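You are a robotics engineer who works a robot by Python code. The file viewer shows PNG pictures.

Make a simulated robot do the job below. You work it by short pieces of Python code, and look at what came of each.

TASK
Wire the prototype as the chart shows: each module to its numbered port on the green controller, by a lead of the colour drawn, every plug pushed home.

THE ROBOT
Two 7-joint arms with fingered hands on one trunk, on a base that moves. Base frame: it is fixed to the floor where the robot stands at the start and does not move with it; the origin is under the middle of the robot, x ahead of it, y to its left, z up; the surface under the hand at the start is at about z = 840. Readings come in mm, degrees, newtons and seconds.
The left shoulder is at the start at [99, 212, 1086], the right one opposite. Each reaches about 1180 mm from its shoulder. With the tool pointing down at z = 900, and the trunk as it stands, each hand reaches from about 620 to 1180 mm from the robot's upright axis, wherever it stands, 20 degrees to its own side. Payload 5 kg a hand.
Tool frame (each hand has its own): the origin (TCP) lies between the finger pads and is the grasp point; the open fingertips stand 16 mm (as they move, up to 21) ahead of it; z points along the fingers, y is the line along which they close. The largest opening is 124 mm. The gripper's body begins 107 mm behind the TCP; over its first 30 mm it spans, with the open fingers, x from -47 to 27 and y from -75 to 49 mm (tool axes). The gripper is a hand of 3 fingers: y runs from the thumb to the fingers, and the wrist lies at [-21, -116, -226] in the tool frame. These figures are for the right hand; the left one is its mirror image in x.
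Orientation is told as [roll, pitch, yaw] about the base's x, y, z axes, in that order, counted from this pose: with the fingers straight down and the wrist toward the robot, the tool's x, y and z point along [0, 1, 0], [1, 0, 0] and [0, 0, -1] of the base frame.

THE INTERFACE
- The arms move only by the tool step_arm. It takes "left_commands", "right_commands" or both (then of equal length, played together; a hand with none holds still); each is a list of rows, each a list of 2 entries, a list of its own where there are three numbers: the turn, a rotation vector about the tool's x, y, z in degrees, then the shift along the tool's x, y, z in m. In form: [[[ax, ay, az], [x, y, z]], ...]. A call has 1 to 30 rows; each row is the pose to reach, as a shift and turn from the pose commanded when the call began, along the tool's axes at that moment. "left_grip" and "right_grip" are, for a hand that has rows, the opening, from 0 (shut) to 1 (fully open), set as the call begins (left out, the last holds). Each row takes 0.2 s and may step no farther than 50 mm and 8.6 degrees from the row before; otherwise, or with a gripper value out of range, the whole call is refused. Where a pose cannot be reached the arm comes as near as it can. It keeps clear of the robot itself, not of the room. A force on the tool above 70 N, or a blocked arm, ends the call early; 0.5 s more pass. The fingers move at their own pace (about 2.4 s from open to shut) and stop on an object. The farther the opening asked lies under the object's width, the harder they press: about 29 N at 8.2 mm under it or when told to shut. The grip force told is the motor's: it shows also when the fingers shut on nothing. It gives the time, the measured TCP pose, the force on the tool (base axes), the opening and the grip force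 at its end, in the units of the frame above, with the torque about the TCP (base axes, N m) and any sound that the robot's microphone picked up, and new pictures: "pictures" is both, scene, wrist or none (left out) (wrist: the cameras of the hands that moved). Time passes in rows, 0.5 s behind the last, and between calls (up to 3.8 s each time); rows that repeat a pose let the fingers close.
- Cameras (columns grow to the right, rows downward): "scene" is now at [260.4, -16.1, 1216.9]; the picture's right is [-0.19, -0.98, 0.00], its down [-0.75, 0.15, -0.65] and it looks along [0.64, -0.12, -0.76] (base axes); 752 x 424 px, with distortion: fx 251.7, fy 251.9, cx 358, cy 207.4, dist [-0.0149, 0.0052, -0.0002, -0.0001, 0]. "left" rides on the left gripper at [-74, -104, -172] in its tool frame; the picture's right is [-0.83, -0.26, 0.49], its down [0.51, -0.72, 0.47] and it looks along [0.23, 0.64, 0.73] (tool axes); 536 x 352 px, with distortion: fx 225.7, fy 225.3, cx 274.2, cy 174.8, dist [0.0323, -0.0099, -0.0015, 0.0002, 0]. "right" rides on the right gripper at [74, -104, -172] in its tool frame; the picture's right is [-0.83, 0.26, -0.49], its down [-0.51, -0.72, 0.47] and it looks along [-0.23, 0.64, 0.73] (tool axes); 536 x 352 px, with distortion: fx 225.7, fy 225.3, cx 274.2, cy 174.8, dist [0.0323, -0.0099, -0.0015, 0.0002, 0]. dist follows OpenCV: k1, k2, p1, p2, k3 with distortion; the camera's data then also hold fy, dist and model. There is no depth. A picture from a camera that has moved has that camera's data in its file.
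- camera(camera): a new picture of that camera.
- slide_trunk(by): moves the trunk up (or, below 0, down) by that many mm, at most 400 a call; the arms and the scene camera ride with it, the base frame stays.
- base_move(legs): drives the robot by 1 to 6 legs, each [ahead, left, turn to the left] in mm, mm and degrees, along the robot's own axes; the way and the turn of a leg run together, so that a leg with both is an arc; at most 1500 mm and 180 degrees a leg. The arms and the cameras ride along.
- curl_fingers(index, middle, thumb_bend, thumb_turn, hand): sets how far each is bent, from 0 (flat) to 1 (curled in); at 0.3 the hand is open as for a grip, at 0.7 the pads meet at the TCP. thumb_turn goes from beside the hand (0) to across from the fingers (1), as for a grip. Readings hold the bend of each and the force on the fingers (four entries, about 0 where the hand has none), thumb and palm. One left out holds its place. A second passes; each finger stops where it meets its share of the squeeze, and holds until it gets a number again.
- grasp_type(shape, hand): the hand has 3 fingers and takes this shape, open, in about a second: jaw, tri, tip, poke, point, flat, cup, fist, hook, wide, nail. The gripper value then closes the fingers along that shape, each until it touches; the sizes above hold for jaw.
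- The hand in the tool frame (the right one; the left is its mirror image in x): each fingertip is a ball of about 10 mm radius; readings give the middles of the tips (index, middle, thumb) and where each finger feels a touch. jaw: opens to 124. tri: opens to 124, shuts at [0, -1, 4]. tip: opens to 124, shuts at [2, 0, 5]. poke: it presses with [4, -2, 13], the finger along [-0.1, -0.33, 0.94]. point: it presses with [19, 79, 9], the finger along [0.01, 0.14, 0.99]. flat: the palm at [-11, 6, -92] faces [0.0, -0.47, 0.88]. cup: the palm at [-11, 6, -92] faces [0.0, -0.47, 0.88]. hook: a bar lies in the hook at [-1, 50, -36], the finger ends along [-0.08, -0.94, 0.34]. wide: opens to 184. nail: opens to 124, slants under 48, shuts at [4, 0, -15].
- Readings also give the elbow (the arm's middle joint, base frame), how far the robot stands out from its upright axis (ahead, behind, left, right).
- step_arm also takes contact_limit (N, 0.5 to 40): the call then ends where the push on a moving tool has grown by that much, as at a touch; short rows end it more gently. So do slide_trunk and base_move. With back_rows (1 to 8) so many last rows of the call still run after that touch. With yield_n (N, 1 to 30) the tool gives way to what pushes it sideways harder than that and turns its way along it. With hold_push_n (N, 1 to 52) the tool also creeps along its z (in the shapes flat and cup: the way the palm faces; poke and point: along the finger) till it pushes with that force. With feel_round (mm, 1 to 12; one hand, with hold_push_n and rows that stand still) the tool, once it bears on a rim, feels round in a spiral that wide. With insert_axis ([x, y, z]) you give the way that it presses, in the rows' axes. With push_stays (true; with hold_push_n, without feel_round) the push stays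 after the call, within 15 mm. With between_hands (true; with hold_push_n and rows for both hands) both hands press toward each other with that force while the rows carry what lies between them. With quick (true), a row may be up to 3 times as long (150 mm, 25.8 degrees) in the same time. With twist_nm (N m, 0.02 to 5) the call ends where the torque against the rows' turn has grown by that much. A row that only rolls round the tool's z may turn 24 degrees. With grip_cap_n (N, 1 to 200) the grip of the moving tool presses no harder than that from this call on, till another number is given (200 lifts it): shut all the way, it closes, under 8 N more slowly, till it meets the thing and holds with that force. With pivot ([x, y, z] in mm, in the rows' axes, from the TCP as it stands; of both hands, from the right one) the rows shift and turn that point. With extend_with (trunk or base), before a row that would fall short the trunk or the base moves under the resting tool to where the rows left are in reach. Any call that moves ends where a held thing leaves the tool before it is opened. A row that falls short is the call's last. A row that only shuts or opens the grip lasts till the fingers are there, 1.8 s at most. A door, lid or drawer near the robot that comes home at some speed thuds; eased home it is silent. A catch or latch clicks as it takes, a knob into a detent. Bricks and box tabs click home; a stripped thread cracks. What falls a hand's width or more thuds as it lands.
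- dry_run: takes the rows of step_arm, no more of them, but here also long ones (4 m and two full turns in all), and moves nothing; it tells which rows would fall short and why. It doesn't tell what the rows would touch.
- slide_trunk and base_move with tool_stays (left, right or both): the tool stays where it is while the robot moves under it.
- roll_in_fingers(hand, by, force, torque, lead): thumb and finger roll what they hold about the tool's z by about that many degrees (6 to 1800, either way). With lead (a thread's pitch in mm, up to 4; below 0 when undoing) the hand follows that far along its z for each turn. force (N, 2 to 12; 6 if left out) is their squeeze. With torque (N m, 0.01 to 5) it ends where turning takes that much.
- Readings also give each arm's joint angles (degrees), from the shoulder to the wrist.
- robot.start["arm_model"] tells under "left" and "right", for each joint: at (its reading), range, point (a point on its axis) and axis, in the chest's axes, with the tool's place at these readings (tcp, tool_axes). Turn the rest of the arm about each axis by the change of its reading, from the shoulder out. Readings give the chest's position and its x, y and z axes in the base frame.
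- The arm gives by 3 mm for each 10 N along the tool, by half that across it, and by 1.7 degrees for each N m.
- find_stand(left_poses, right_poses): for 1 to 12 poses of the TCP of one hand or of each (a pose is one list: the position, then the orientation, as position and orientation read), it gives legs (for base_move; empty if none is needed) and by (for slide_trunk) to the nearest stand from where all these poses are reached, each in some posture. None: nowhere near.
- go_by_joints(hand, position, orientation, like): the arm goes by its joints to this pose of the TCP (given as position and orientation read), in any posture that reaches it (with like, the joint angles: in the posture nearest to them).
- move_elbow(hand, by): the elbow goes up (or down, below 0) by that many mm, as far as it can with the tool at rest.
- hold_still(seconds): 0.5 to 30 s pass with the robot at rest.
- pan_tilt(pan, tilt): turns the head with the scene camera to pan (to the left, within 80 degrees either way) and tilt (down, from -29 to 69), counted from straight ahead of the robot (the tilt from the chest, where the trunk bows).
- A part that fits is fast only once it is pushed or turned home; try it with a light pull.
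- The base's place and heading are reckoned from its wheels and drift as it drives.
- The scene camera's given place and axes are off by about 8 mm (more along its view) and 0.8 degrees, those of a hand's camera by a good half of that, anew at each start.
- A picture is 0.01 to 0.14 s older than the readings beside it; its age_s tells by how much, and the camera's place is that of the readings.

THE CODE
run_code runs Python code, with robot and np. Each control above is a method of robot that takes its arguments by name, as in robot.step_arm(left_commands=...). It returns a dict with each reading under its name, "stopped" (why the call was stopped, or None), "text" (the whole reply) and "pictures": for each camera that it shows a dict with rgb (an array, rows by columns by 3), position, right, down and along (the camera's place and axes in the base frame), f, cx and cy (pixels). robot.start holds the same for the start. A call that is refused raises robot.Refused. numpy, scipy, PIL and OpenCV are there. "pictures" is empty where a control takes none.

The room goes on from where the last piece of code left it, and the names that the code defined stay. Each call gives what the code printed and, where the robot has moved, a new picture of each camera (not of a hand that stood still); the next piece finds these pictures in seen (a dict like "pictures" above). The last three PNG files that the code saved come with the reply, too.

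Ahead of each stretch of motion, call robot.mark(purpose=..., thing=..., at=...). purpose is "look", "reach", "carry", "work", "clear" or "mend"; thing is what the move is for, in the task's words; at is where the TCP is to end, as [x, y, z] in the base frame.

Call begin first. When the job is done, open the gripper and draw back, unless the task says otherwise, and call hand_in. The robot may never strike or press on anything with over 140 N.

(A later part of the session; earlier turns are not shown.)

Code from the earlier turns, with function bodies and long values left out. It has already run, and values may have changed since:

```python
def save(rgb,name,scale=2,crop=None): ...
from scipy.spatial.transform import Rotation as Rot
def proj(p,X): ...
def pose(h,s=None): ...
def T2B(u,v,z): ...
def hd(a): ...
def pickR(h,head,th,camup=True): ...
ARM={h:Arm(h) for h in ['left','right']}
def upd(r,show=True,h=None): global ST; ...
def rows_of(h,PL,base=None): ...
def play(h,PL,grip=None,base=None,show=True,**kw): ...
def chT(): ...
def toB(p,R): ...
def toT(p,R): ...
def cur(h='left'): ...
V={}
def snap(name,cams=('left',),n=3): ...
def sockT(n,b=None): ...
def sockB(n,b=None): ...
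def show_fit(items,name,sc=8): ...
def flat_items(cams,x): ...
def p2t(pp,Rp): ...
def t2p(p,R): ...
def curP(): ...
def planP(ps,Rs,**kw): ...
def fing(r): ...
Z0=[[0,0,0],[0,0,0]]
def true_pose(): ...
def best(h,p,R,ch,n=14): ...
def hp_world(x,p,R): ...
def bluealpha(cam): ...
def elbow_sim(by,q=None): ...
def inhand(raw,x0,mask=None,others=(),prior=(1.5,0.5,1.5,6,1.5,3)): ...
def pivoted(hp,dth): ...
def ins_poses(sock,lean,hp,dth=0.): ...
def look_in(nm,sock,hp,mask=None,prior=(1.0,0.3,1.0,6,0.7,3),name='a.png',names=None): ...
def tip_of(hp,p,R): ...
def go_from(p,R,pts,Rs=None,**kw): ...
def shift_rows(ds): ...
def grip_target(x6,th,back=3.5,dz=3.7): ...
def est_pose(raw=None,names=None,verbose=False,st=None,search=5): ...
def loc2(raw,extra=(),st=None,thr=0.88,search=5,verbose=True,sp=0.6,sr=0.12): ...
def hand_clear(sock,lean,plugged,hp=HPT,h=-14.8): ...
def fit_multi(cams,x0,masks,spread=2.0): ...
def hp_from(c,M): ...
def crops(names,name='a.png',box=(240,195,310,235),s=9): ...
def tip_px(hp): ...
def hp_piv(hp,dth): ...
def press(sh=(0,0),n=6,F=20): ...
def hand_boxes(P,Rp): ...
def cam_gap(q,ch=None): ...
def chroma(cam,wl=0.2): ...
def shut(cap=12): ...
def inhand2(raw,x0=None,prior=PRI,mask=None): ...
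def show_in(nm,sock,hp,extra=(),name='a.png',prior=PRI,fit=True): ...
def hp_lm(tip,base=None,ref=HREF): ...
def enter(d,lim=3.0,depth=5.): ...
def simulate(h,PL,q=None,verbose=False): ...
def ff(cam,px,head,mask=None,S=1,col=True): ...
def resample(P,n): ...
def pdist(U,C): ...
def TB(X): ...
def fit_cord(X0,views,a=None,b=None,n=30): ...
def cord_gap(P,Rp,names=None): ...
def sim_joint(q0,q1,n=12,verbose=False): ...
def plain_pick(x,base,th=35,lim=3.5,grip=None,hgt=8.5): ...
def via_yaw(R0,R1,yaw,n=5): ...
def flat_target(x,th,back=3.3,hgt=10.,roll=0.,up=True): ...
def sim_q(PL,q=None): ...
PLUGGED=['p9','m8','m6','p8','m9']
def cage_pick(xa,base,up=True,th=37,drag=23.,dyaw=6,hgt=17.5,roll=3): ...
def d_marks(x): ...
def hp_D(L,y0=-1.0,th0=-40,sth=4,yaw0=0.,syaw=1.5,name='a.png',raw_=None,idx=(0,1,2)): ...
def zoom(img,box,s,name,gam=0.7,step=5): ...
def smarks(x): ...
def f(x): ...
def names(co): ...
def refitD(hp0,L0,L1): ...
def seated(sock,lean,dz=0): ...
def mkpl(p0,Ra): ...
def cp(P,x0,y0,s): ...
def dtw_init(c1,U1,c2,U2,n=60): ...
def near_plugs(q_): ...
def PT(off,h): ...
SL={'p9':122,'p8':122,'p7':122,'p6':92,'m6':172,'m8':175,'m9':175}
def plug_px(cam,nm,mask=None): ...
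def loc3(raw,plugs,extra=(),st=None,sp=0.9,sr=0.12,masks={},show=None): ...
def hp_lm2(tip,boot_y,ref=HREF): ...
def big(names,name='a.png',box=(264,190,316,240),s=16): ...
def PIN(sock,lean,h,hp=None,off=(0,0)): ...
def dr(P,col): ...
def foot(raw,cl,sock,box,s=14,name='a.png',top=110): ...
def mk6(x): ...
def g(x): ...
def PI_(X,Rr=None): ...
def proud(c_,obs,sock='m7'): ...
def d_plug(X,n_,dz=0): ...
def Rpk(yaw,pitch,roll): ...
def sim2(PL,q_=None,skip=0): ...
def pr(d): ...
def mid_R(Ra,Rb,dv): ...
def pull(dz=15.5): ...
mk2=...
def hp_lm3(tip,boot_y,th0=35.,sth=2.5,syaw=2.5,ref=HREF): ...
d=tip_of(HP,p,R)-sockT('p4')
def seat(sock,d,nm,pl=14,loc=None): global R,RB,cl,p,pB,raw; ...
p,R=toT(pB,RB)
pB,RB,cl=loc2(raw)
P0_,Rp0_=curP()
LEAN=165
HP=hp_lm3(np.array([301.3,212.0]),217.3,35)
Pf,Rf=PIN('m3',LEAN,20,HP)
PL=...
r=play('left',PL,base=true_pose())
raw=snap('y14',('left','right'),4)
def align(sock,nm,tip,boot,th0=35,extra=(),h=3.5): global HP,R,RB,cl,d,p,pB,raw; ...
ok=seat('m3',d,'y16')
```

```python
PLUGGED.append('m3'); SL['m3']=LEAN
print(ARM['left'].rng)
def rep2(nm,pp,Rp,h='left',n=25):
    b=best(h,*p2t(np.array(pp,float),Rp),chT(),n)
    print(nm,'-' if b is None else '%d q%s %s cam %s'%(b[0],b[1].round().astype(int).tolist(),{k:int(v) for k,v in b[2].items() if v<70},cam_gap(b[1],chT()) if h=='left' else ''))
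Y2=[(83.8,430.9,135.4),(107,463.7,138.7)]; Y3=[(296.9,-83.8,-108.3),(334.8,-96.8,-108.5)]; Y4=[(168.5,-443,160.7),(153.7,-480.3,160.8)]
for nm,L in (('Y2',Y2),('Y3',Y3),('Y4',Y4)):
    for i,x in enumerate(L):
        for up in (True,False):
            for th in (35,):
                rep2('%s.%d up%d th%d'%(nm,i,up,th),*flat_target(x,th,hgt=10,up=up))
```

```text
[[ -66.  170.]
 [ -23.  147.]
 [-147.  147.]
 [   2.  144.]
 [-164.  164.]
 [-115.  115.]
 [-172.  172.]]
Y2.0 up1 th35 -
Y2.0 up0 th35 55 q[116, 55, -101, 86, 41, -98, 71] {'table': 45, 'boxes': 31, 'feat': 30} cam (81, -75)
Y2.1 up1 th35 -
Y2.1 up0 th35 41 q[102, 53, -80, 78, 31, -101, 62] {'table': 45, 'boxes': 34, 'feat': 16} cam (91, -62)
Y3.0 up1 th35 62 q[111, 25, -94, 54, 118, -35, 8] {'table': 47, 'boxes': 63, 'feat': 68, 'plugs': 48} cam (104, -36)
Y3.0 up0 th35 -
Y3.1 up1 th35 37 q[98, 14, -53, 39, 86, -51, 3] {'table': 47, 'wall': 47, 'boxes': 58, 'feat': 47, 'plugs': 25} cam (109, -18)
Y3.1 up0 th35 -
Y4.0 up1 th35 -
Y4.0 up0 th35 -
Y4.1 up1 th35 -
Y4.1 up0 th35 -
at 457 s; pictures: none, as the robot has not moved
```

```python
for th in (5,-5,-15,-25,-35):
    for rl in (0,-6):
        P,Rp=flat_target(Y4[0],th,back=1,hgt=10,roll=rl)
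        rep2('th%d roll%d'%(th,rl),P,Rp,n=40)
ch=chT(); print('shoulder',(ch[0]+ch[1]@ARM['left'].pt[1]).round(), 'right tcp',cur('right')[0].round())
```

```text
th5 roll0 -
th5 roll-6 -
th-5 roll0 -
th-5 roll-6 -
th-15 roll0 17 q[123, -14, -130, 34, -11, 48, 87] {'chart': 27, 'table': 54, 'boxes': 51, 'feat': 60, 'plugs': 46} cam (104, 36)
th-15 roll-6 14 q[127, -20, -146, 33, 3, 48, 85] {'chart': 36, 'table': 49, 'boxes': 53, 'feat': 65, 'plugs': 60} cam (104, 36)
th-25 roll0 49 q[102, -5, -70, 49, 89, -53, -74] {'chart': 59, 'table': 50, 'boxes': 48, 'feat': 57, 'plugs': 35} cam (99, 49)
th-25 roll-6 43 q[128, -11, -130, 48, -20, 32, 89] {'chart': 53, 'table': 45, 'boxes': 52, 'feat': 62, 'plugs': 47} cam (110, 9)
th-35 roll0 59 q[101, 0, -74, 59, 84, -43, -72] {'table': 45, 'boxes': 38, 'feat': 54, 'plugs': 34} cam (106, 30)
th-35 roll-6 52 q[101, -2, -73, 58, -103, 47, 111] {'chart': 62, 'table': 40, 'boxes': 49, 'feat': 59, 'plugs': 42} cam (103, 38)
shoulder [-613.   95. 1186.] right tcp [ -99. -573. 1361.]
at 457 s; pictures: none, as the robot has not moved
```

```python
robot.mark(purpose='clear',thing='yellow plug in the BUTTON module',at=(pose('left')[0]+[-30,20,50]).tolist())
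r=robot.step_arm(left_commands=[Z0],left_grip=22/124); upd(r,True,'left'); fing(r)
def cage2(xa,base,th1,th2,up=True,drag=23.,dyaw=4,hgt=17.5,roll=3,back=3.3):
    sg=1 if up else -1
    P,Rp=flat_target(xa,th1,back=back,hgt=hgt,roll=roll*sg,up=up); side=-sg*hd(xa[2]+90)
    p0,R0_=t2p(*toT(*base))
    x1=np.r_[np.array(xa[:2])+(drag-6.5)*side[:2],xa[2]-sg*dyaw]
    P2,R2=flat_target(x1,th2,back=back,hgt=8.0,up=up); P2=P2+2.2*side; P1=P+drag*side
    PL=planP([p0,P-12*Rp[:,2],P],[R0_,Rp,Rp],ts=[0,0.6,1],step=14,e1=False)+planP([P,P1],[Rp,Rp],step=8,e0=False,e1=False)+planP([P1,P1+(P2-P1)*[1,1,0.35],P2],[Rp,R2,R2],ts=[0,0.6,1],step=4,e0=False)
    return PL,x1
P0_,Rp0_=curP(); xa=np.array(Y4[0])
P,Rp=flat_target(xa,-28,back=2,hgt=17.5,roll=3); Ph=P-36*Rp[:,2]
P1=P0_-24*Rp0_[:,2]+[0,0,10]; P2=P0_-48*Rp0_[:,2]+[0,0,50]
PLc,x1=cage2(xa,toB(*p2t(Ph,Rp)),-28,-28,back=2)
for by in (0,80,160):
  for dv in ([0,0,0],[0,15,0],[-20,0,0]):
    PL=planP([P0_,P1,P2],[Rp0_,Rp0_],step=16,e1=False)+planP([P2,P2+[0,0,140],[160,-100,1120],Ph+[0,20,220],Ph-40*Rp[:,2],Ph],[Rp0_,mid_R(Rp0_,Rp,dv),Rp,Rp],ts=[0,0.3,0.8,1],step=42,astep=8,e0=False)
    d=sim2(PL[:9],skip=4); d=sim2(PL[9:],elbow_sim(by,d['q'])); print(by,dv,len(PL)); pr(d); pr(sim2(PLc,d['q']))
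```

```text
left t 459.4 p [963.5, -138.5, 889.4] o [57.5, -5.9, -125.7] F [-0.1, 0.7, 0.4] w 23.8 g 0.1 q [73.7, 58.7, -45.9, 95.3, 120.0, -41.8, -122.3] elb [557.6, 359.0, 1002.8]
  | left joints allow a turn about the tool's z of: [200.0, -150.0]
   tips [[-5.4, 20.6, -14.8], [12.2, -4.9, -58.4], [-3.1, -22.8, -16.9]] ff [0.0, 0.0, 0.1, 0.0, 0.1, 0.0] T [-0.01, 0.01, -0.01] {}
0 [0, 0, 0] 28
{'n': 19, 'q': [103.0, 1.0, -73.0, 59.0, 91.0, -49.0, -69.0], 'ez': 1051, 'err': 0.0, 'mm': 23, 'jump': 6, 'cam': 99, 'chart': 66, 'table': 90, 'boxes': 59, 'feat': 59, 'plugs': 67}
{'n': 9, 'q': [102.0, -3.0, -72.0, 50.0, 94.0, -52.0, -81.0], 'ez': 1043, 'err': 0.0, 'mm': 20, 'jump': 2, 'cam': 99, 'chart': 69, 'table': 47, 'boxes': 31, 'feat': 34, 'plugs': 21}
0 [0, 15, 0] 28
{'n': 19, 'q': [104.0, 1.0, -74.0, 59.0, 92.0, -48.0, -69.0], 'ez': 1056, 'err': 0.0, 'mm': 23, 'jump': 6, 'cam': 83, 'chart': 67, 'table': 90, 'boxes': 59, 'feat': 59, 'plugs': 67}
{'n': 9, 'q': [103.0, -2.0, -73.0, 50.0, 95.0, -52.0, -81.0], 'ez': 1046, 'err': 0.0, 'mm': 20, 'jump': 2, 'cam': 99, 'chart': 69, 'table': 47, 'boxes': 31, 'feat': 34, 'plugs': 21}
0 [-20, 0, 0] 28
{'n': 19, 'q': [107.0, 1.0, -79.0, 59.0, 97.0, -46.0, -69.0], 'ez': 1073, 'err': 0.0, 'mm': 24, 'jump': 4, 'cam': 99, 'chart': 69, 'table': 90, 'boxes': 59, 'feat': 59, 'plugs': 67}
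{'n': 9, 'q': [105.0, -2.0, -78.0, 50.0, 100.0, -49.0, -82.0], 'ez': 1059, 'err': 0.0, 'mm': 21, 'jump': 2, 'cam': 99, 'chart': 68, 'table': 47, 'boxes': 31, 'feat': 34, 'plugs': 21}
80 [0, 0, 0] 28
{'n': 19, 'q': [114.0, 2.0, -92.0, 59.0, 112.0, -38.0, -72.0], 'ez': 1122, 'err': 0.0, 'mm': 24, 'jump': 6, 'cam': 99, 'chart': 71, 'table': 90, 'boxes': 59, 'feat': 59, 'plugs': 67}
{'n': 9, 'q': [110.0, -1.0, -90.0, 50.0, 114.0, -44.0, -84.0], 'ez': 1095, 'err': 0.0, 'mm': 21, 'jump': 2, 'cam': 99, 'chart': 64, 'table': 47, 'boxes': 31, 'feat': 34, 'plugs': 21}
80 [0, 15, 0] 28
{'n': 19, 'q': [114.0, 2.0, -94.0, 59.0, 113.0, -38.0, -72.0], 'ez': 1127, 'err': 0.0, 'mm': 24, 'jump': 7, 'cam': 99, 'chart': 72, 'table': 90, 'boxes': 59, 'feat': 59, 'plugs': 67}
{'n': 9, 'q': [111.0, -1.0, -91.0, 50.0, 115.0, -43.0, -84.0], 'ez': 1099, 'err': 0.0, 'mm': 21, 'jump': 2, 'cam': 99, 'chart': 63, 'table': 47, 'boxes': 31, 'feat': 34, 'plugs': 21}
80 [-20, 0, 0] 28
{'n': 19, 'q': [118.0, 1.0, -101.0, 59.0, 124.0, -34.0, -76.0], 'ez': 1156, 'err': 0.0, 'mm': 24, 'jump': 4, 'cam': 99, 'chart': 73, 'table': 90, 'boxes': 59, 'feat': 59, 'plugs': 67}
{'n': 9, 'q': [114.0, -2.0, -99.0, 50.0, 125.0, -40.0, -87.0], 'ez': 1122, 'err': 0.0, 'mm': 21, 'jump': 2, 'cam': 99, 'chart': 61, 'table': 47, 'boxes': 31, 'feat': 34, 'plugs': 21}
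160 [0, 0, 0] 28
{'n': 19, 'q': [125.0, -1.0, -115.0, 59.0, 147.0, -28.0, -87.0], 'ez': 1207, 'err': 0.0, 'mm': 16, 'jump': 5, 'cam': 99, 'chart': 76, 'table': 90, 'boxes': 59, 'feat': 59, 'plugs': 67}
{'n': 9, 'q': [120.0, -3.0, -113.0, 50.0, 146.0, -35.0, -95.0], 'ez': 1166, 'err': 0.0, 'mm': 17, 'jump': 2, 'cam': 99, 'chart': 60, 'table': 47, 'boxes': 31, 'feat': 34, 'plugs': 21}
160 [0, 15, 0] 28
{'n': 19, 'q': [125.0, -1.0, -114.0, 59.0, 145.0, -28.0, -86.0], 'ez': 1203, 'err': 0.0, 'mm': 14, 'jump': 6, 'cam': 99, 'chart': 76, 'table': 90, 'boxes': 59, 'feat': 59, 'plugs': 67}
{'n': 9, 'q': [120.0, -3.0, -112.0, 50.0, 144.0, -35.0, -95.0], 'ez': 1162, 'err': 0.0, 'mm': 19, 'jump': 2, 'cam': 99, 'chart': 60, 'table': 47, 'boxes': 31, 'feat': 34, 'plugs': 21}
160 [-20, 0, 0] 28
{'n': 19, 'q': [129.0, -3.0, -122.0, 59.0, 160.0, -26.0, -95.0], 'ez': 1229, 'err': 0.0, 'mm': 0, 'jump': 5, 'cam': 99, 'chart': 78, 'table': 90, 'boxes': 59, 'feat': 59, 'plugs': 67}
{'n': 9, 'q': [123.0, -5.0, -121.0, 50.0, 158.0, -33.0, -101.0], 'ez': 1187, 'err': 0.0, 'mm': 4, 'jump': 2, 'cam': 99, 'chart': 60, 'table': 47, 'boxes': 31, 'feat': 34, 'plugs': 21}
at 459 s; pictures: scene, left
```

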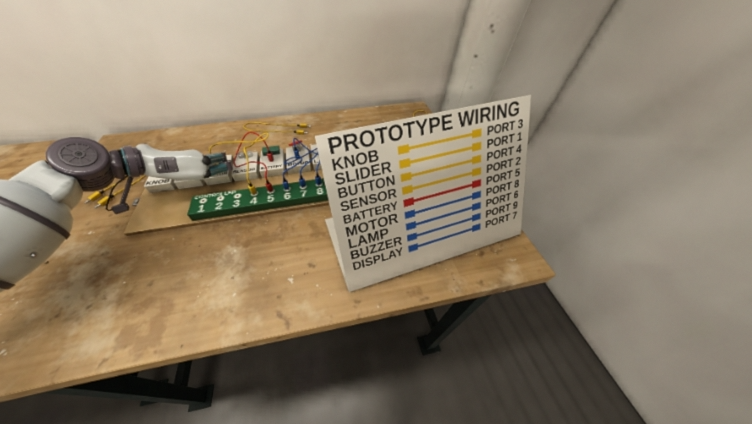

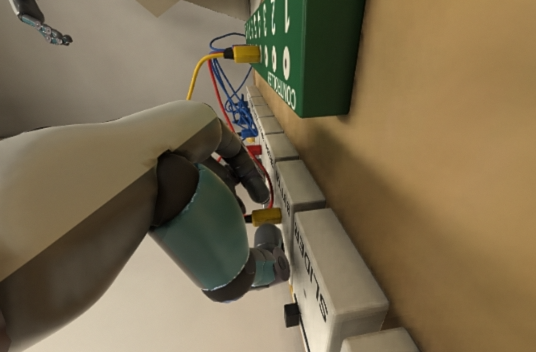

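```python
PL=planP([P0_,P1,P2],[Rp0_,Rp0_],step=16,e1=False)+planP([P2,P2+[0,0,150],[160,-100,1130],Ph+[0,20,220],Ph-40*Rp[:,2],Ph],[Rp0_,mid_R(Rp0_,Rp,[-15,0,0]),Rp,Rp],ts=[0,0.3,0.8,1],step=42,astep=8,e0=False)
print(len(PL),[t2p(*toT(*x))[0].round().tolist() for x in PL[3::3]]); d=sim2(PL,skip=4); pr(d); print(near_plugs(sim2(PLc,d['q'])['q']))
bs=true_pose(); dr_=robot.dry_run(left_commands=rows_of('left',PL[:28]+PLc[-1:],bs)); print(dr_['text'])
if 'every row' in dr_['text'] and d['chart']>40:
    robot.mark(purpose='reach',thing='yellow lead at the far right, first plug',at=T2B(*p2t(P,Rp)[0]).tolist())
    r=play('left',PL,base=bs); fing(r)
    raw=snap('w0',('left','right'),4); pB,RB,cl=loc2(raw)
    save(raw['rgb'],'a.png',2); zoom(raw,(235,170,335,260),10,'b.png',gam=0.8); zoom(V['w0_right'],(60,110,310,270),5,'c.png',gam=0.7,step=10)
```

```text
28 [[88.0, 152.0, 941.0], [78.0, 153.0, 1011.0], [98.0, 92.0, 1110.0], [133.0, -24.0, 1126.0], [153.0, -146.0, 1125.0], [157.0, -270.0, 1119.0], [152.0, -386.0, 1084.0], [142.0, -425.0, 972.0], [154.0, -436.0, 890.0]]
{'n': 28, 'q': [106.0, 1.0, -77.0, 59.0, 95.0, -47.0, -69.0], 'ez': 1066, 'err': 0.0, 'mm': 24, 'jump': 5, 'cam': 99, 'chart': 68, 'table': 90, 'boxes': 59, 'feat': 59, 'plugs': 40}
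[('m9', 21, 14, [89, -273, 951, 22])]
every row is in reach
left fingertips at the last pose, as now bent (base frame): [[823.0, -707.0, 850.0], [837.0, -682.0, 895.0], [852.0, -673.0, 851.0]]
left t 465.5 p [822.0, -701.4, 878.9] o [27.9, -6.6, -125.7] F [-0.1, 0.2, -0.3] w 23.8 g 0.0 q [105.7, 1.1, -77.1, 58.8, 94.9, -46.7, -69.3] elb [678.1, -123.9, 1066.2]
  | left joints allow a turn about the tool's z of: [60.0, -190.0]
   tips [[-5.4, 20.6, -14.8], [12.3, -4.2, -57.2], [-3.3, -22.4, -17.3]] ff [0.0, 0.0, 0.0, 0.1, 0.0, 0.0] T [0.0, 0.0, 0.0] {}
no sockets
at 465 s; pictures: scene, left, a.png, b.png, c.png
```

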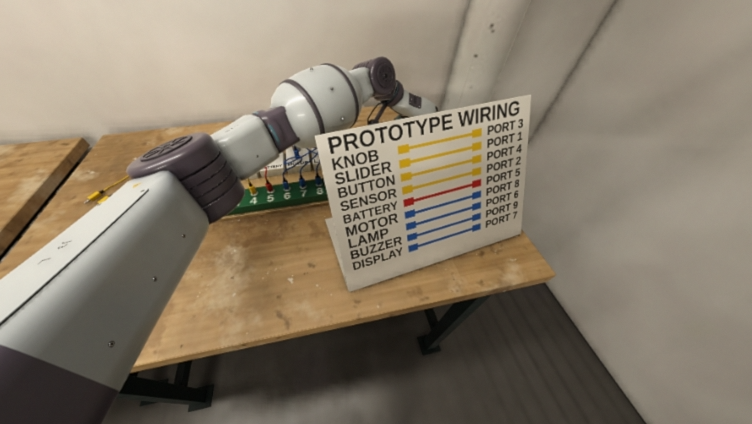

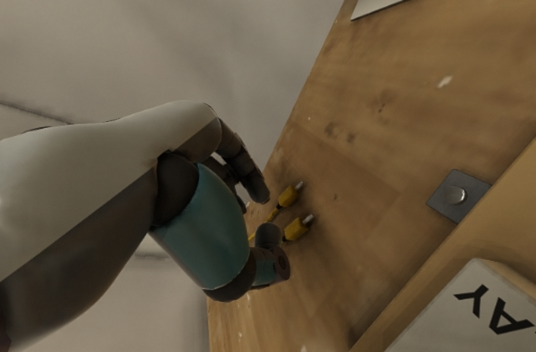

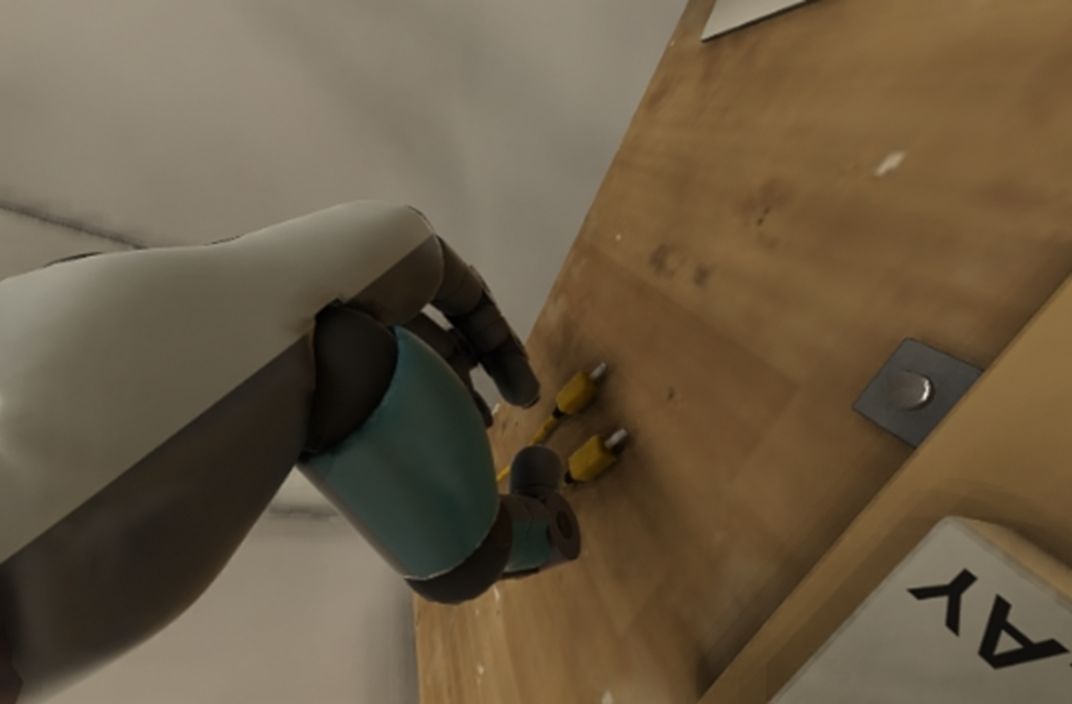

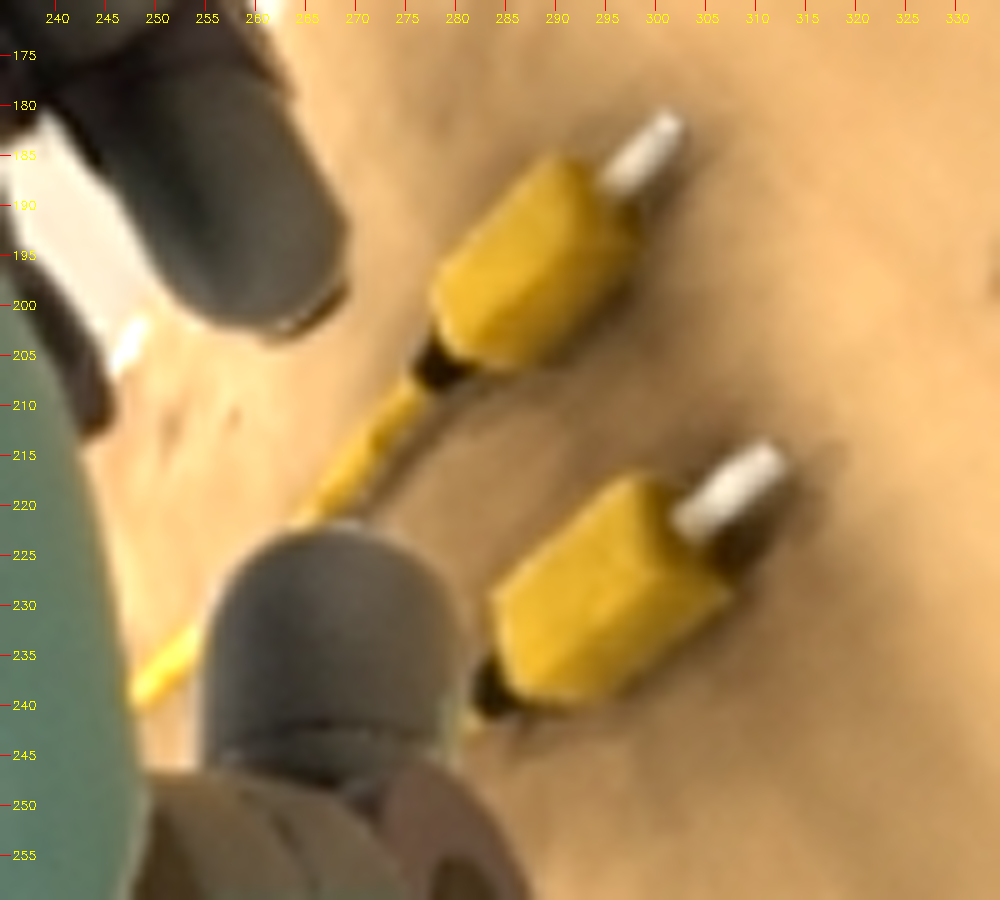

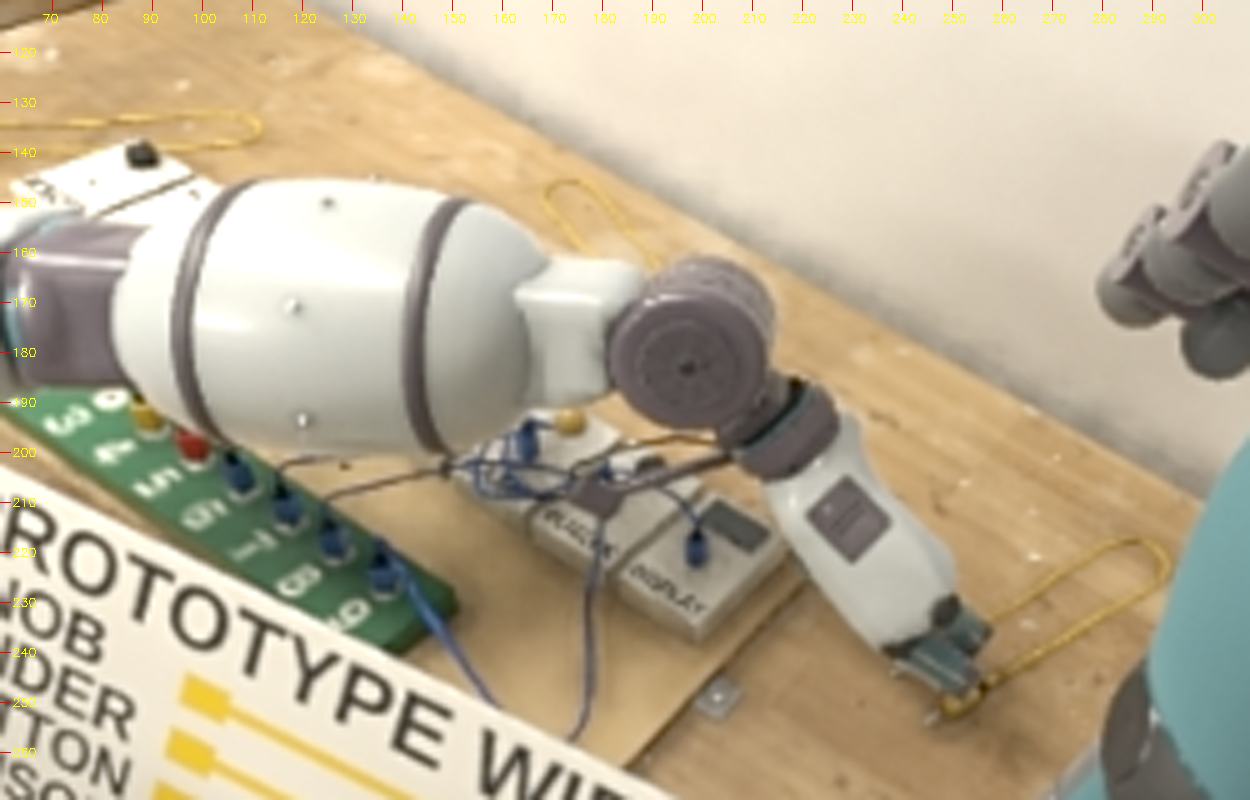

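```python
xa=ff(cl,(296,228),161,mk2); xb=ff(cl,(288,196),161,mk2); print(xa.round(1),xb.round(1),np.linalg.norm(xa[:2]-xb[:2]))
show_fit(flat_items([cl],xa)+flat_items([cl],xb),'b.png')
if np.linalg.norm(xa[:2]-np.array(Y4[0][:2]))<8 and abs(xa[2]-161)<6 and 38<np.linalg.norm(xa[:2]-xb[:2])<42:
    PL,x1=cage2(xa,(pB,RB),-28,-28,back=3.0); print(x1); pr(sim2(PL))
    r=play('left',PL,17/124,base=(pB,RB),contact_limit=4); fing(r)
    raw=snap('w1',('left',),4)
    zoom(raw,(235,170,335,250),11,'a.png',gam=0.8)
```

```text
[ 168.3 -441.8  158.5] [ 153.4 -478.7  159.5] 39.77839999561822
[ 174.3111098  -426.45979574  154.46509026]
{'n': 9, 'q': [104.0, -3.0, -75.0, 48.0, 100.0, -52.0, -85.0], 'ez': 1054, 'err': 0.0, 'mm': 20, 'jump': 3, 'cam': 99, 'chart': 68, 'table': 47, 'boxes': 30, 'feat': 34, 'plugs': 18}
left t 468.9 p [845.3, -696.1, 839.6] o [27.9, -3.7, -131.5] F [0.6, 0.2, 1.8] w 16.0 g 0.0 q [106.9, -2.0, -81.7, 48.3, 106.8, -49.1, -85.9] elb [666.8, -148.3, 1072.7]
  | left joints allow a turn about the tool's z of: [30.0, -30.0]
   tips [[-5.7, 17.8, -14.1], [12.4, -3.7, -57.1], [-2.6, -19.4, -16.6]] ff [0.0, 0.1, 0.1, 0.1, 1.1, 0.0] T [0.01, 0.0, 0.0] {'left_touch': [None, None, [-10.1, -12.4, -6.0]]}
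at 469 s; pictures: scene, left, b.png, a.png
```

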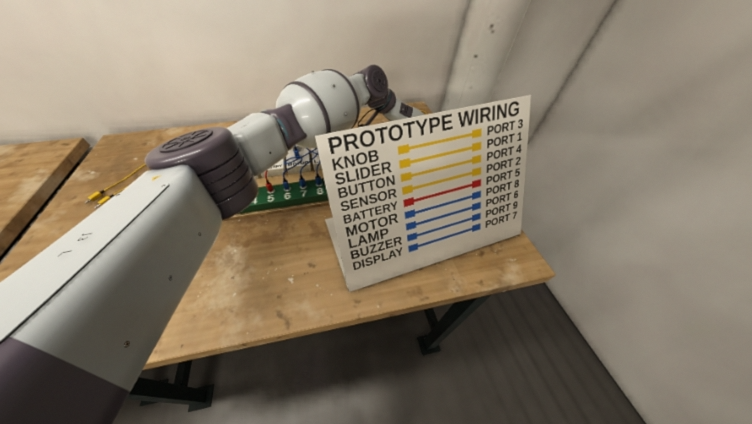

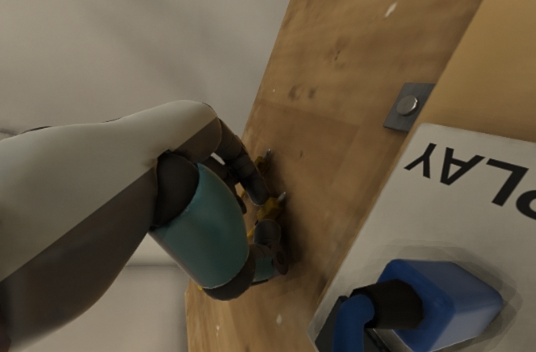

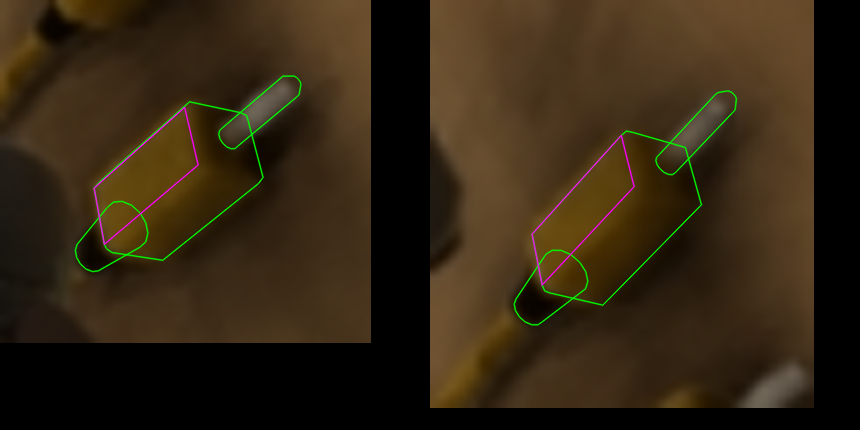

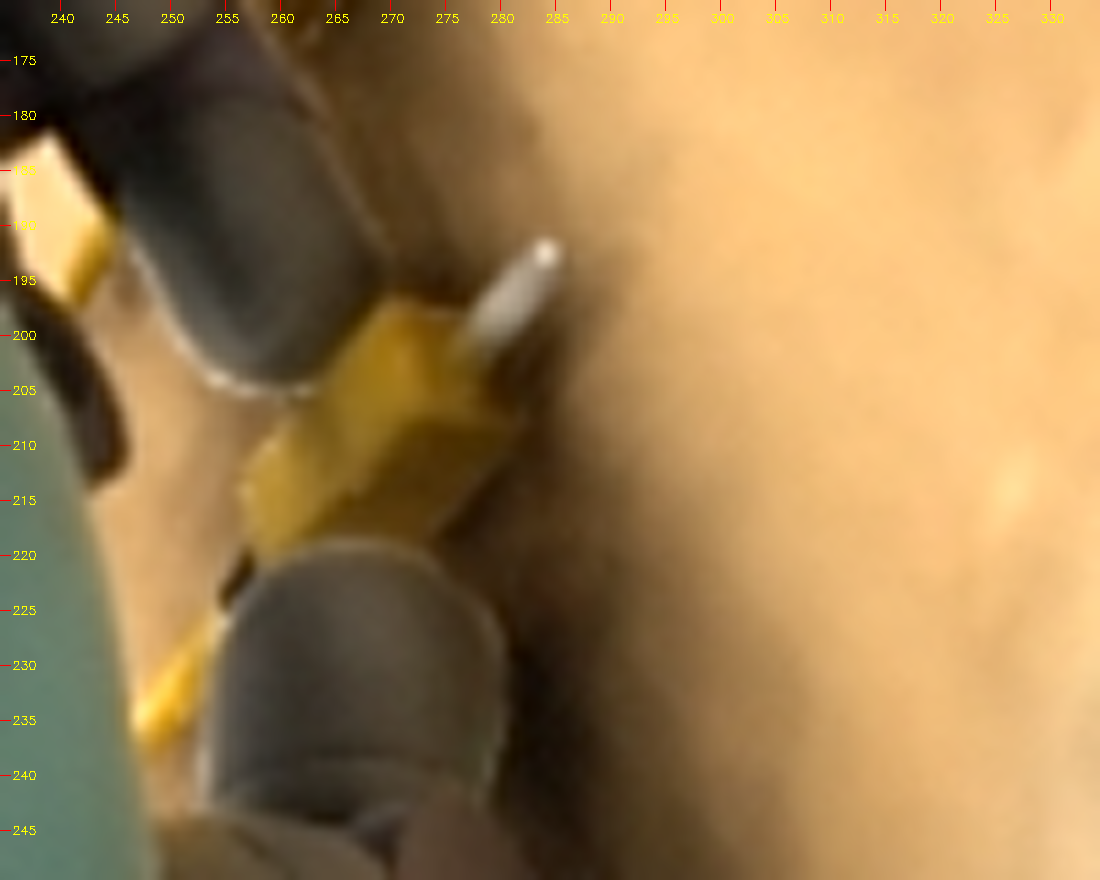

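```python
r=shut(14)
raw=snap('w2',('left',),4); zoom(raw,(235,170,335,250),9,'a.png',gam=0.8)
P0_,Rp0_=curP()
for hA in (180,195,210):
  for pos in ((-150,200),(-170,190)):
    xs=np.array([*pos,hA]); Ps,Rs=flat_target(xs,-28,back=3,hgt=10); Pg,Rg=flat_target(xs,34.5,back=3.3,hgt=9)
    Rt_=pickR('left',170,-10,True); Pt=np.array([-225,15,1290.])
    PL=planP([P0_,P0_+[0,0,400],[175,-420,1470],[190,-60,1470],[20,60,1470],[-150,25,1380],Pt],[Rp0_,Rp0_,Rt_],ts=[0,0.35,1],step=46,astep=8)
    PL2=planP([Pt,Pt+[0,0,-110],[-120,30,1100],[-90,150,990],Ps+[0,0,60],Ps],[Rt_,Rs,Rs],ts=[0,0.85,1],step=26,astep=8)
    PL3=planP([Ps,Pg],[Rs,Rg],astep=8)
    d1=sim2(PL,skip=2); d2=sim2(PL2,d1['q']); d3=sim2(PL3,d2['q']); print(hA,pos); 
    if hA==180 and pos[0]==-150: pr(d1); print([t2p(*toT(*x))[0].round().tolist() for x in PL[::3]])
    pr(d2); pr(d3)
```

```text
left t 470.8 p [844.9, -696.0, 839.3] o [27.9, -3.7, -131.5] F [-0.3, -0.4, 1.8] w 7.4 g 13.7 q [106.8, -1.9, -81.6, 48.4, 106.8, -49.0, -85.8] elb [666.0, -146.3, 1073.9]
  | left joints allow a turn about the tool's z of: [30.0, -30.0]
   tips [[-6.1, 12.7, -15.7], [13.0, -4.1, -71.5], [-2.3, -14.1, -17.3]] ff [12.8, 0.1, 0.1, 0.1, 10.5, 0.0] T [0.01, 0.03, -0.02] {'left_touch': [[-3.9, 6.1, -11.1], None, [-1.6, -5.9, -13.6]]}
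180 (-150, 200)
{'n': 33, 'q': [150.0, -1.0, -118.0, 2.0, 164.0, -115.0, -71.0], 'ez': 1403, 'err': 1.341, 'mm': 0, 'jump': 29, 'cam': 4, 'chart': 74, 'boxes': 100, 'feat': 97, 'plugs': 110}
[[176.0, -425.0, 874.0], [176.0, -424.0, 1009.0], [176.0, -424.0, 1143.0], [176.0, -423.0, 1277.0], [176.0, -410.0, 1409.0], [180.0, -294.0, 1467.0], [181.0, -160.0, 1470.0], [139.0, -34.0, 1470.0], [30.0, 38.0, 1461.0], [-92.0, 37.0, 1410.0], [-194.0, 19.0, 1325.0]]
{'n': 23, 'q': [100.0, 30.0, -103.0, 2.0, 164.0, -115.0, -134.0], 'ez': 1022, 'err': 1.39, 'mm': 0, 'jump': 3, 'cam': 4, 'table': -46, 'wall': 106, 'boxes': -20, 'feat': -6, 'plugs': 78}
{'n': 10, 'q': [100.0, 19.0, -126.0, 2.0, 164.0, -115.0, -87.0], 'ez': 1001, 'err': 1.129, 'mm': 0, 'jump': 7, 'cam': 18, 'table': -60, 'boxes': -45, 'feat': -1, 'plugs': 78}
180 (-170, 190)
{'n': 23, 'q': [99.0, 29.0, -102.0, 2.0, 164.0, -115.0, -134.0], 'ez': 1014, 'err': 1.39, 'mm': 0, 'jump': 3, 'cam': 4, 'table': -44, 'wall': 106, 'boxes': -28, 'feat': -7, 'plugs': 76}
{'n': 10, 'q': [99.0, 18.0, -126.0, 2.0, 164.0, -115.0, -86.0], 'ez': 993, 'err': 1.185, 'mm': 0, 'jump': 7, 'cam': 17, 'table': -64, 'boxes': -49, 'feat': -8, 'plugs': 80}
195 (-150, 200)
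{'n': 23, 'q': [99.0, 30.0, -14.0, 2.0, 77.0, -111.0, -123.0], 'ez': 1060, 'err': 1.392, 'mm': 0, 'jump': 83, 'cam': 4, 'table': -46, 'wall': 108, 'boxes': -15, 'feat': 11, 'plugs': 97}
{'n': 10, 'q': [99.0, 22.0, -118.0, 2.0, 164.0, -115.0, -78.0], 'ez': 1002, 'err': 1.218, 'mm': 0, 'jump': 62, 'cam': 5, 'table': -59, 'boxes': -42, 'feat': 4, 'plugs': 99}
195 (-170, 190)
{'n': 23, 'q': [98.0, 30.0, -19.0, 2.0, 83.0, -112.0, -123.0], 'ez': 1051, 'err': 1.392, 'mm': 0, 'jump': 77, 'cam': 4, 'table': -44, 'wall': 108, 'boxes': -13, 'feat': 6, 'plugs': 95}
{'n': 10, 'q': [98.0, 21.0, -118.0, 2.0, 164.0, -115.0, -78.0], 'ez': 994, 'err': 1.274, 'mm': 0, 'jump': 99, 'cam': 4, 'table': -64, 'boxes': -34, 'feat': 15, 'plugs': 100}
210 (-150, 200)
{'n': 23, 'q': [100.0, 30.0, -6.0, 2.0, 65.0, -104.0, -110.0], 'ez': 1071, 'err': 1.394, 'mm': 0, 'jump': 72, 'cam': 4, 'table': -38, 'wall': 109, 'boxes': -16, 'feat': -5, 'plugs': 106}
{'n': 10, 'q': [98.0, 25.0, -111.0, 2.0, 164.0, -115.0, -70.0], 'ez': 1001, 'err': 1.31, 'mm': 0, 'jump': 104, 'cam': 5, 'table': -58, 'boxes': -31, 'feat': 10}
210 (-170, 190)
{'n': 23, 'q': [99.0, 30.0, -0.0, 2.0, 61.0, -106.0, -111.0], 'ez': 1063, 'err': 1.418, 'mm': 0, 'jump': 75, 'cam': 4, 'table': -44, 'wall': 109, 'boxes': -12, 'feat': -7, 'plugs': 104}
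{'n': 10, 'q': [97.0, 24.0, -111.0, 2.0, 164.0, -115.0, -71.0], 'ez': 993, 'err': 1.366, 'mm': 0, 'jump': 76, 'cam': 5, 'table': -67, 'boxes': -30, 'feat': 18}
at 471 s; pictures: scene, left, a.png
```

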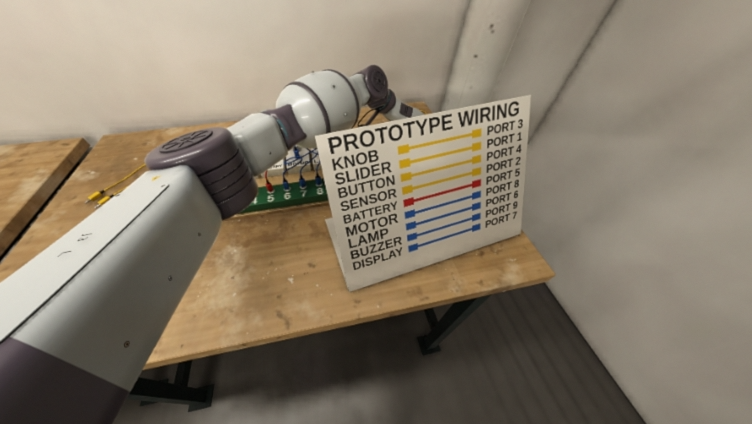

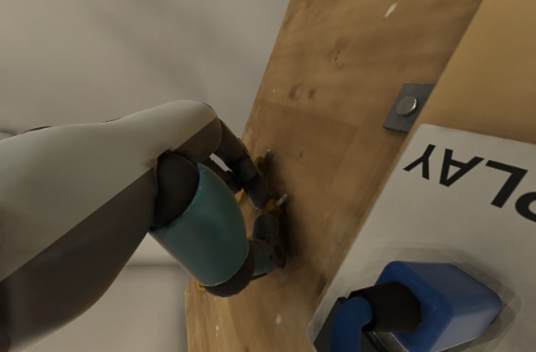

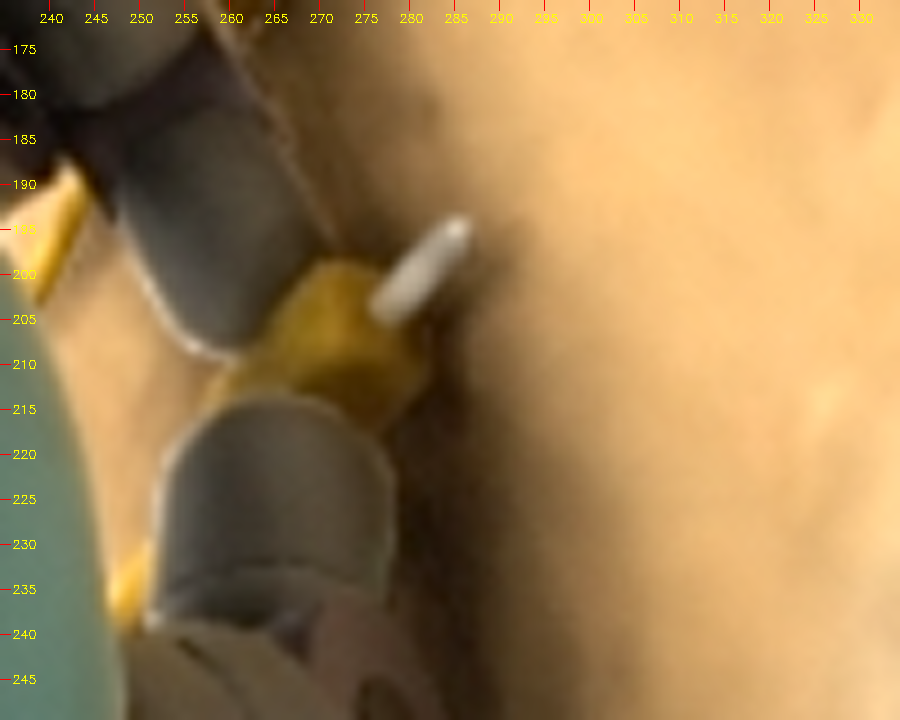

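```python
Rh=pickR('left',158,-60,True)
Rt_=pickR('left',170,-10,True); Pt=np.array([-225,15,1290.])
PL=planP([P0_,P0_+[0,0,380],[175,-410,1420],[180,-80,1420],[20,60,1430],[-150,25,1360],Pt],[Rp0_,Rp0_,Rh,Rh,Rt_],ts=[0,0.04,0.25,0.5,1],step=47,astep=8)
d1=sim2(PL,skip=2); pr(d1); print([t2p(*toT(*x))[0].round().tolist() for x in PL[::3]])
for by in (0,80):
 for hA in (180,195,210):
  for pos in ((-150,200),):
    xs=np.array([*pos,hA]); Ps,Rs=flat_target(xs,-28,back=3,hgt=10); Pg,Rg=flat_target(xs,34.5,back=3.3,hgt=9)
    PL2=planP([Pt,Pt+[0,0,-110],[-120,30,1100],[-90,150,990],Ps+[0,0,60],Ps],[Rt_,Rs,Rs],ts=[0,0.85,1],step=26,astep=8)
    PL3=planP([Ps,Pg],[Rs,Rg],astep=8)
    d2=sim2(PL2,elbow_sim(by,d1['q'])); d3=sim2(PL3,d2['q']); print(by,hA,pos); pr(d2); pr(d3)
```

```text
{'n': 30, 'q': [140.0, 62.0, -68.0, 123.0, 131.0, -76.0, -28.0], 'ez': 1283, 'err': 0.0, 'mm': 21, 'jump': 6, 'cam': 76, 'chart': 75, 'boxes': 104, 'feat': 101, 'plugs': 113}
[[176.0, -425.0, 875.0], [176.0, -424.0, 1015.0], [176.0, -423.0, 1154.0], [176.0, -419.0, 1294.0], [176.0, -355.0, 1404.0], [177.0, -218.0, 1420.0], [151.0, -82.0, 1422.0], [59.0, 20.0, 1425.0], [-71.0, 41.0, 1393.0], [-188.0, 20.0, 1322.0]]
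0 180 (-150, 200)
{'n': 23, 'q': [102.0, 89.0, -92.0, 127.0, 104.0, -30.0, -75.0], 'ez': 1170, 'err': 0.0, 'mm': 12, 'jump': 3, 'cam': 99, 'chart': 102, 'table': 49, 'boxes': 94}
{'n': 10, 'q': [106.0, 66.0, -92.0, 96.0, 132.0, -81.0, -54.0], 'ez': 1127, 'err': 0.0, 'mm': 17, 'jump': 7, 'cam': 74, 'table': 46, 'boxes': 35}
0 195 (-150, 200)
{'n': 23, 'q': [104.0, 90.0, -96.0, 133.0, 72.0, -26.0, -36.0], 'ez': 1172, 'err': 0.0, 'mm': 9, 'jump': 5, 'cam': 99, 'chart': 100, 'table': 49, 'boxes': 87}
{'n': 10, 'q': [106.0, 72.0, -94.0, 100.0, 134.0, -70.0, -46.0], 'ez': 1136, 'err': 0.0, 'mm': 12, 'jump': 11, 'cam': 90, 'table': 46, 'boxes': 32}
0 210 (-150, 200)
{'n': 23, 'q': [106.0, 90.0, -98.0, 137.0, 41.0, -32.0, 4.0], 'ez': 1170, 'err': 0.0, 'mm': 5, 'jump': 8, 'cam': 99, 'chart': 98, 'table': 49, 'boxes': 79}
{'n': 10, 'q': [106.0, 77.0, -95.0, 105.0, 134.0, -58.0, -38.0], 'ez': 1147, 'err': 0.0, 'mm': 8, 'jump': 16, 'cam': 99, 'table': 46, 'boxes': 36}
80 180 (-150, 200)
{'n': 23, 'q': [136.0, 89.0, -126.0, 127.0, 105.0, -29.0, -75.0], 'ez': 1174, 'err': 0.0, 'mm': 3, 'jump': 3, 'cam': 99, 'chart': 102, 'table': 49, 'boxes': 94}
{'n': 10, 'q': [131.0, 63.0, -126.0, 96.0, 144.0, -73.0, -63.0], 'ez': 1208, 'err': 0.0, 'mm': 17, 'jump': 5, 'cam': 79, 'table': 46, 'boxes': 35}
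80 195 (-150, 200)
{'n': 23, 'q': [140.0, 90.0, -131.0, 133.0, 72.0, -26.0, -36.0], 'ez': 1170, 'err': 0.0, 'mm': 3, 'jump': 5, 'cam': 99, 'chart': 100, 'table': 49, 'boxes': 87}
{'n': 10, 'q': [133.0, 68.0, -128.0, 100.0, 145.0, -63.0, -55.0], 'ez': 1207, 'err': 0.0, 'mm': 12, 'jump': 12, 'cam': 99, 'table': 46, 'boxes': 32}
80 210 (-150, 200)
{'n': 23, 'q': [141.0, 90.0, -134.0, 137.0, 41.0, -32.0, 4.0], 'ez': 1172, 'err': 0.0, 'mm': 3, 'jump': 8, 'cam': 99, 'chart': 98, 'table': 49, 'boxes': 79}
{'n': 10, 'q': [136.0, 74.0, -130.0, 105.0, 144.0, -53.0, -46.0], 'ez': 1202, 'err': 0.0, 'mm': 8, 'jump': 16, 'cam': 99, 'table': 46, 'boxes': 36}
at 471 s; pictures: none, as the robot has not moved
```

```python
bs=true_pose(); dr_=robot.dry_run(left_commands=rows_of('left',PL,bs)); print(dr_['text'])
if 'every row' in dr_['text']:
    robot.mark(purpose='carry',thing='yellow lead from the far right, to the open bench in front',at=T2B(-150,200,840).tolist())
    r=play('left',PL,base=bs); fing(r)
    raw=snap('w3',('left','right','scene'),1)
    save(raw['rgb'],'a.png',2); save(V['w3_scene']['rgb'],'b.png',2)
```

```text
every row is in reach
left fingertips at the last pose, as now bent (base frame): [[583.0, -159.0, 1287.0], [600.0, -145.0, 1345.0], [597.0, -135.0, 1288.0]]
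left t 477.3 p [597.6, -151.1, 1274.7] o [10.3, -2.8, -115.6] F [0.4, 1.1, 0.3] w 6.2 g 6.3 q [140.2, 61.9, -67.6, 122.9, 131.4, -76.4, -29.0] elb [594.2, 361.9, 1281.1]
  | left joints allow a turn about the tool's z of: [120.0, -150.0]
   tips [[-6.1, 12.8, -14.0], [12.6, -1.4, -70.2], [-3.0, -14.1, -16.0]] ff [9.6, 0.1, 0.0, 0.0, 9.6, 0.0] T [-0.02, 0.0, 0.02] {'left_touch': [[-4.0, 6.2, -13.3], None, [-2.8, -6.0, -14.2]]}
at 478 s; pictures: scene, left, a.png, b.png
```

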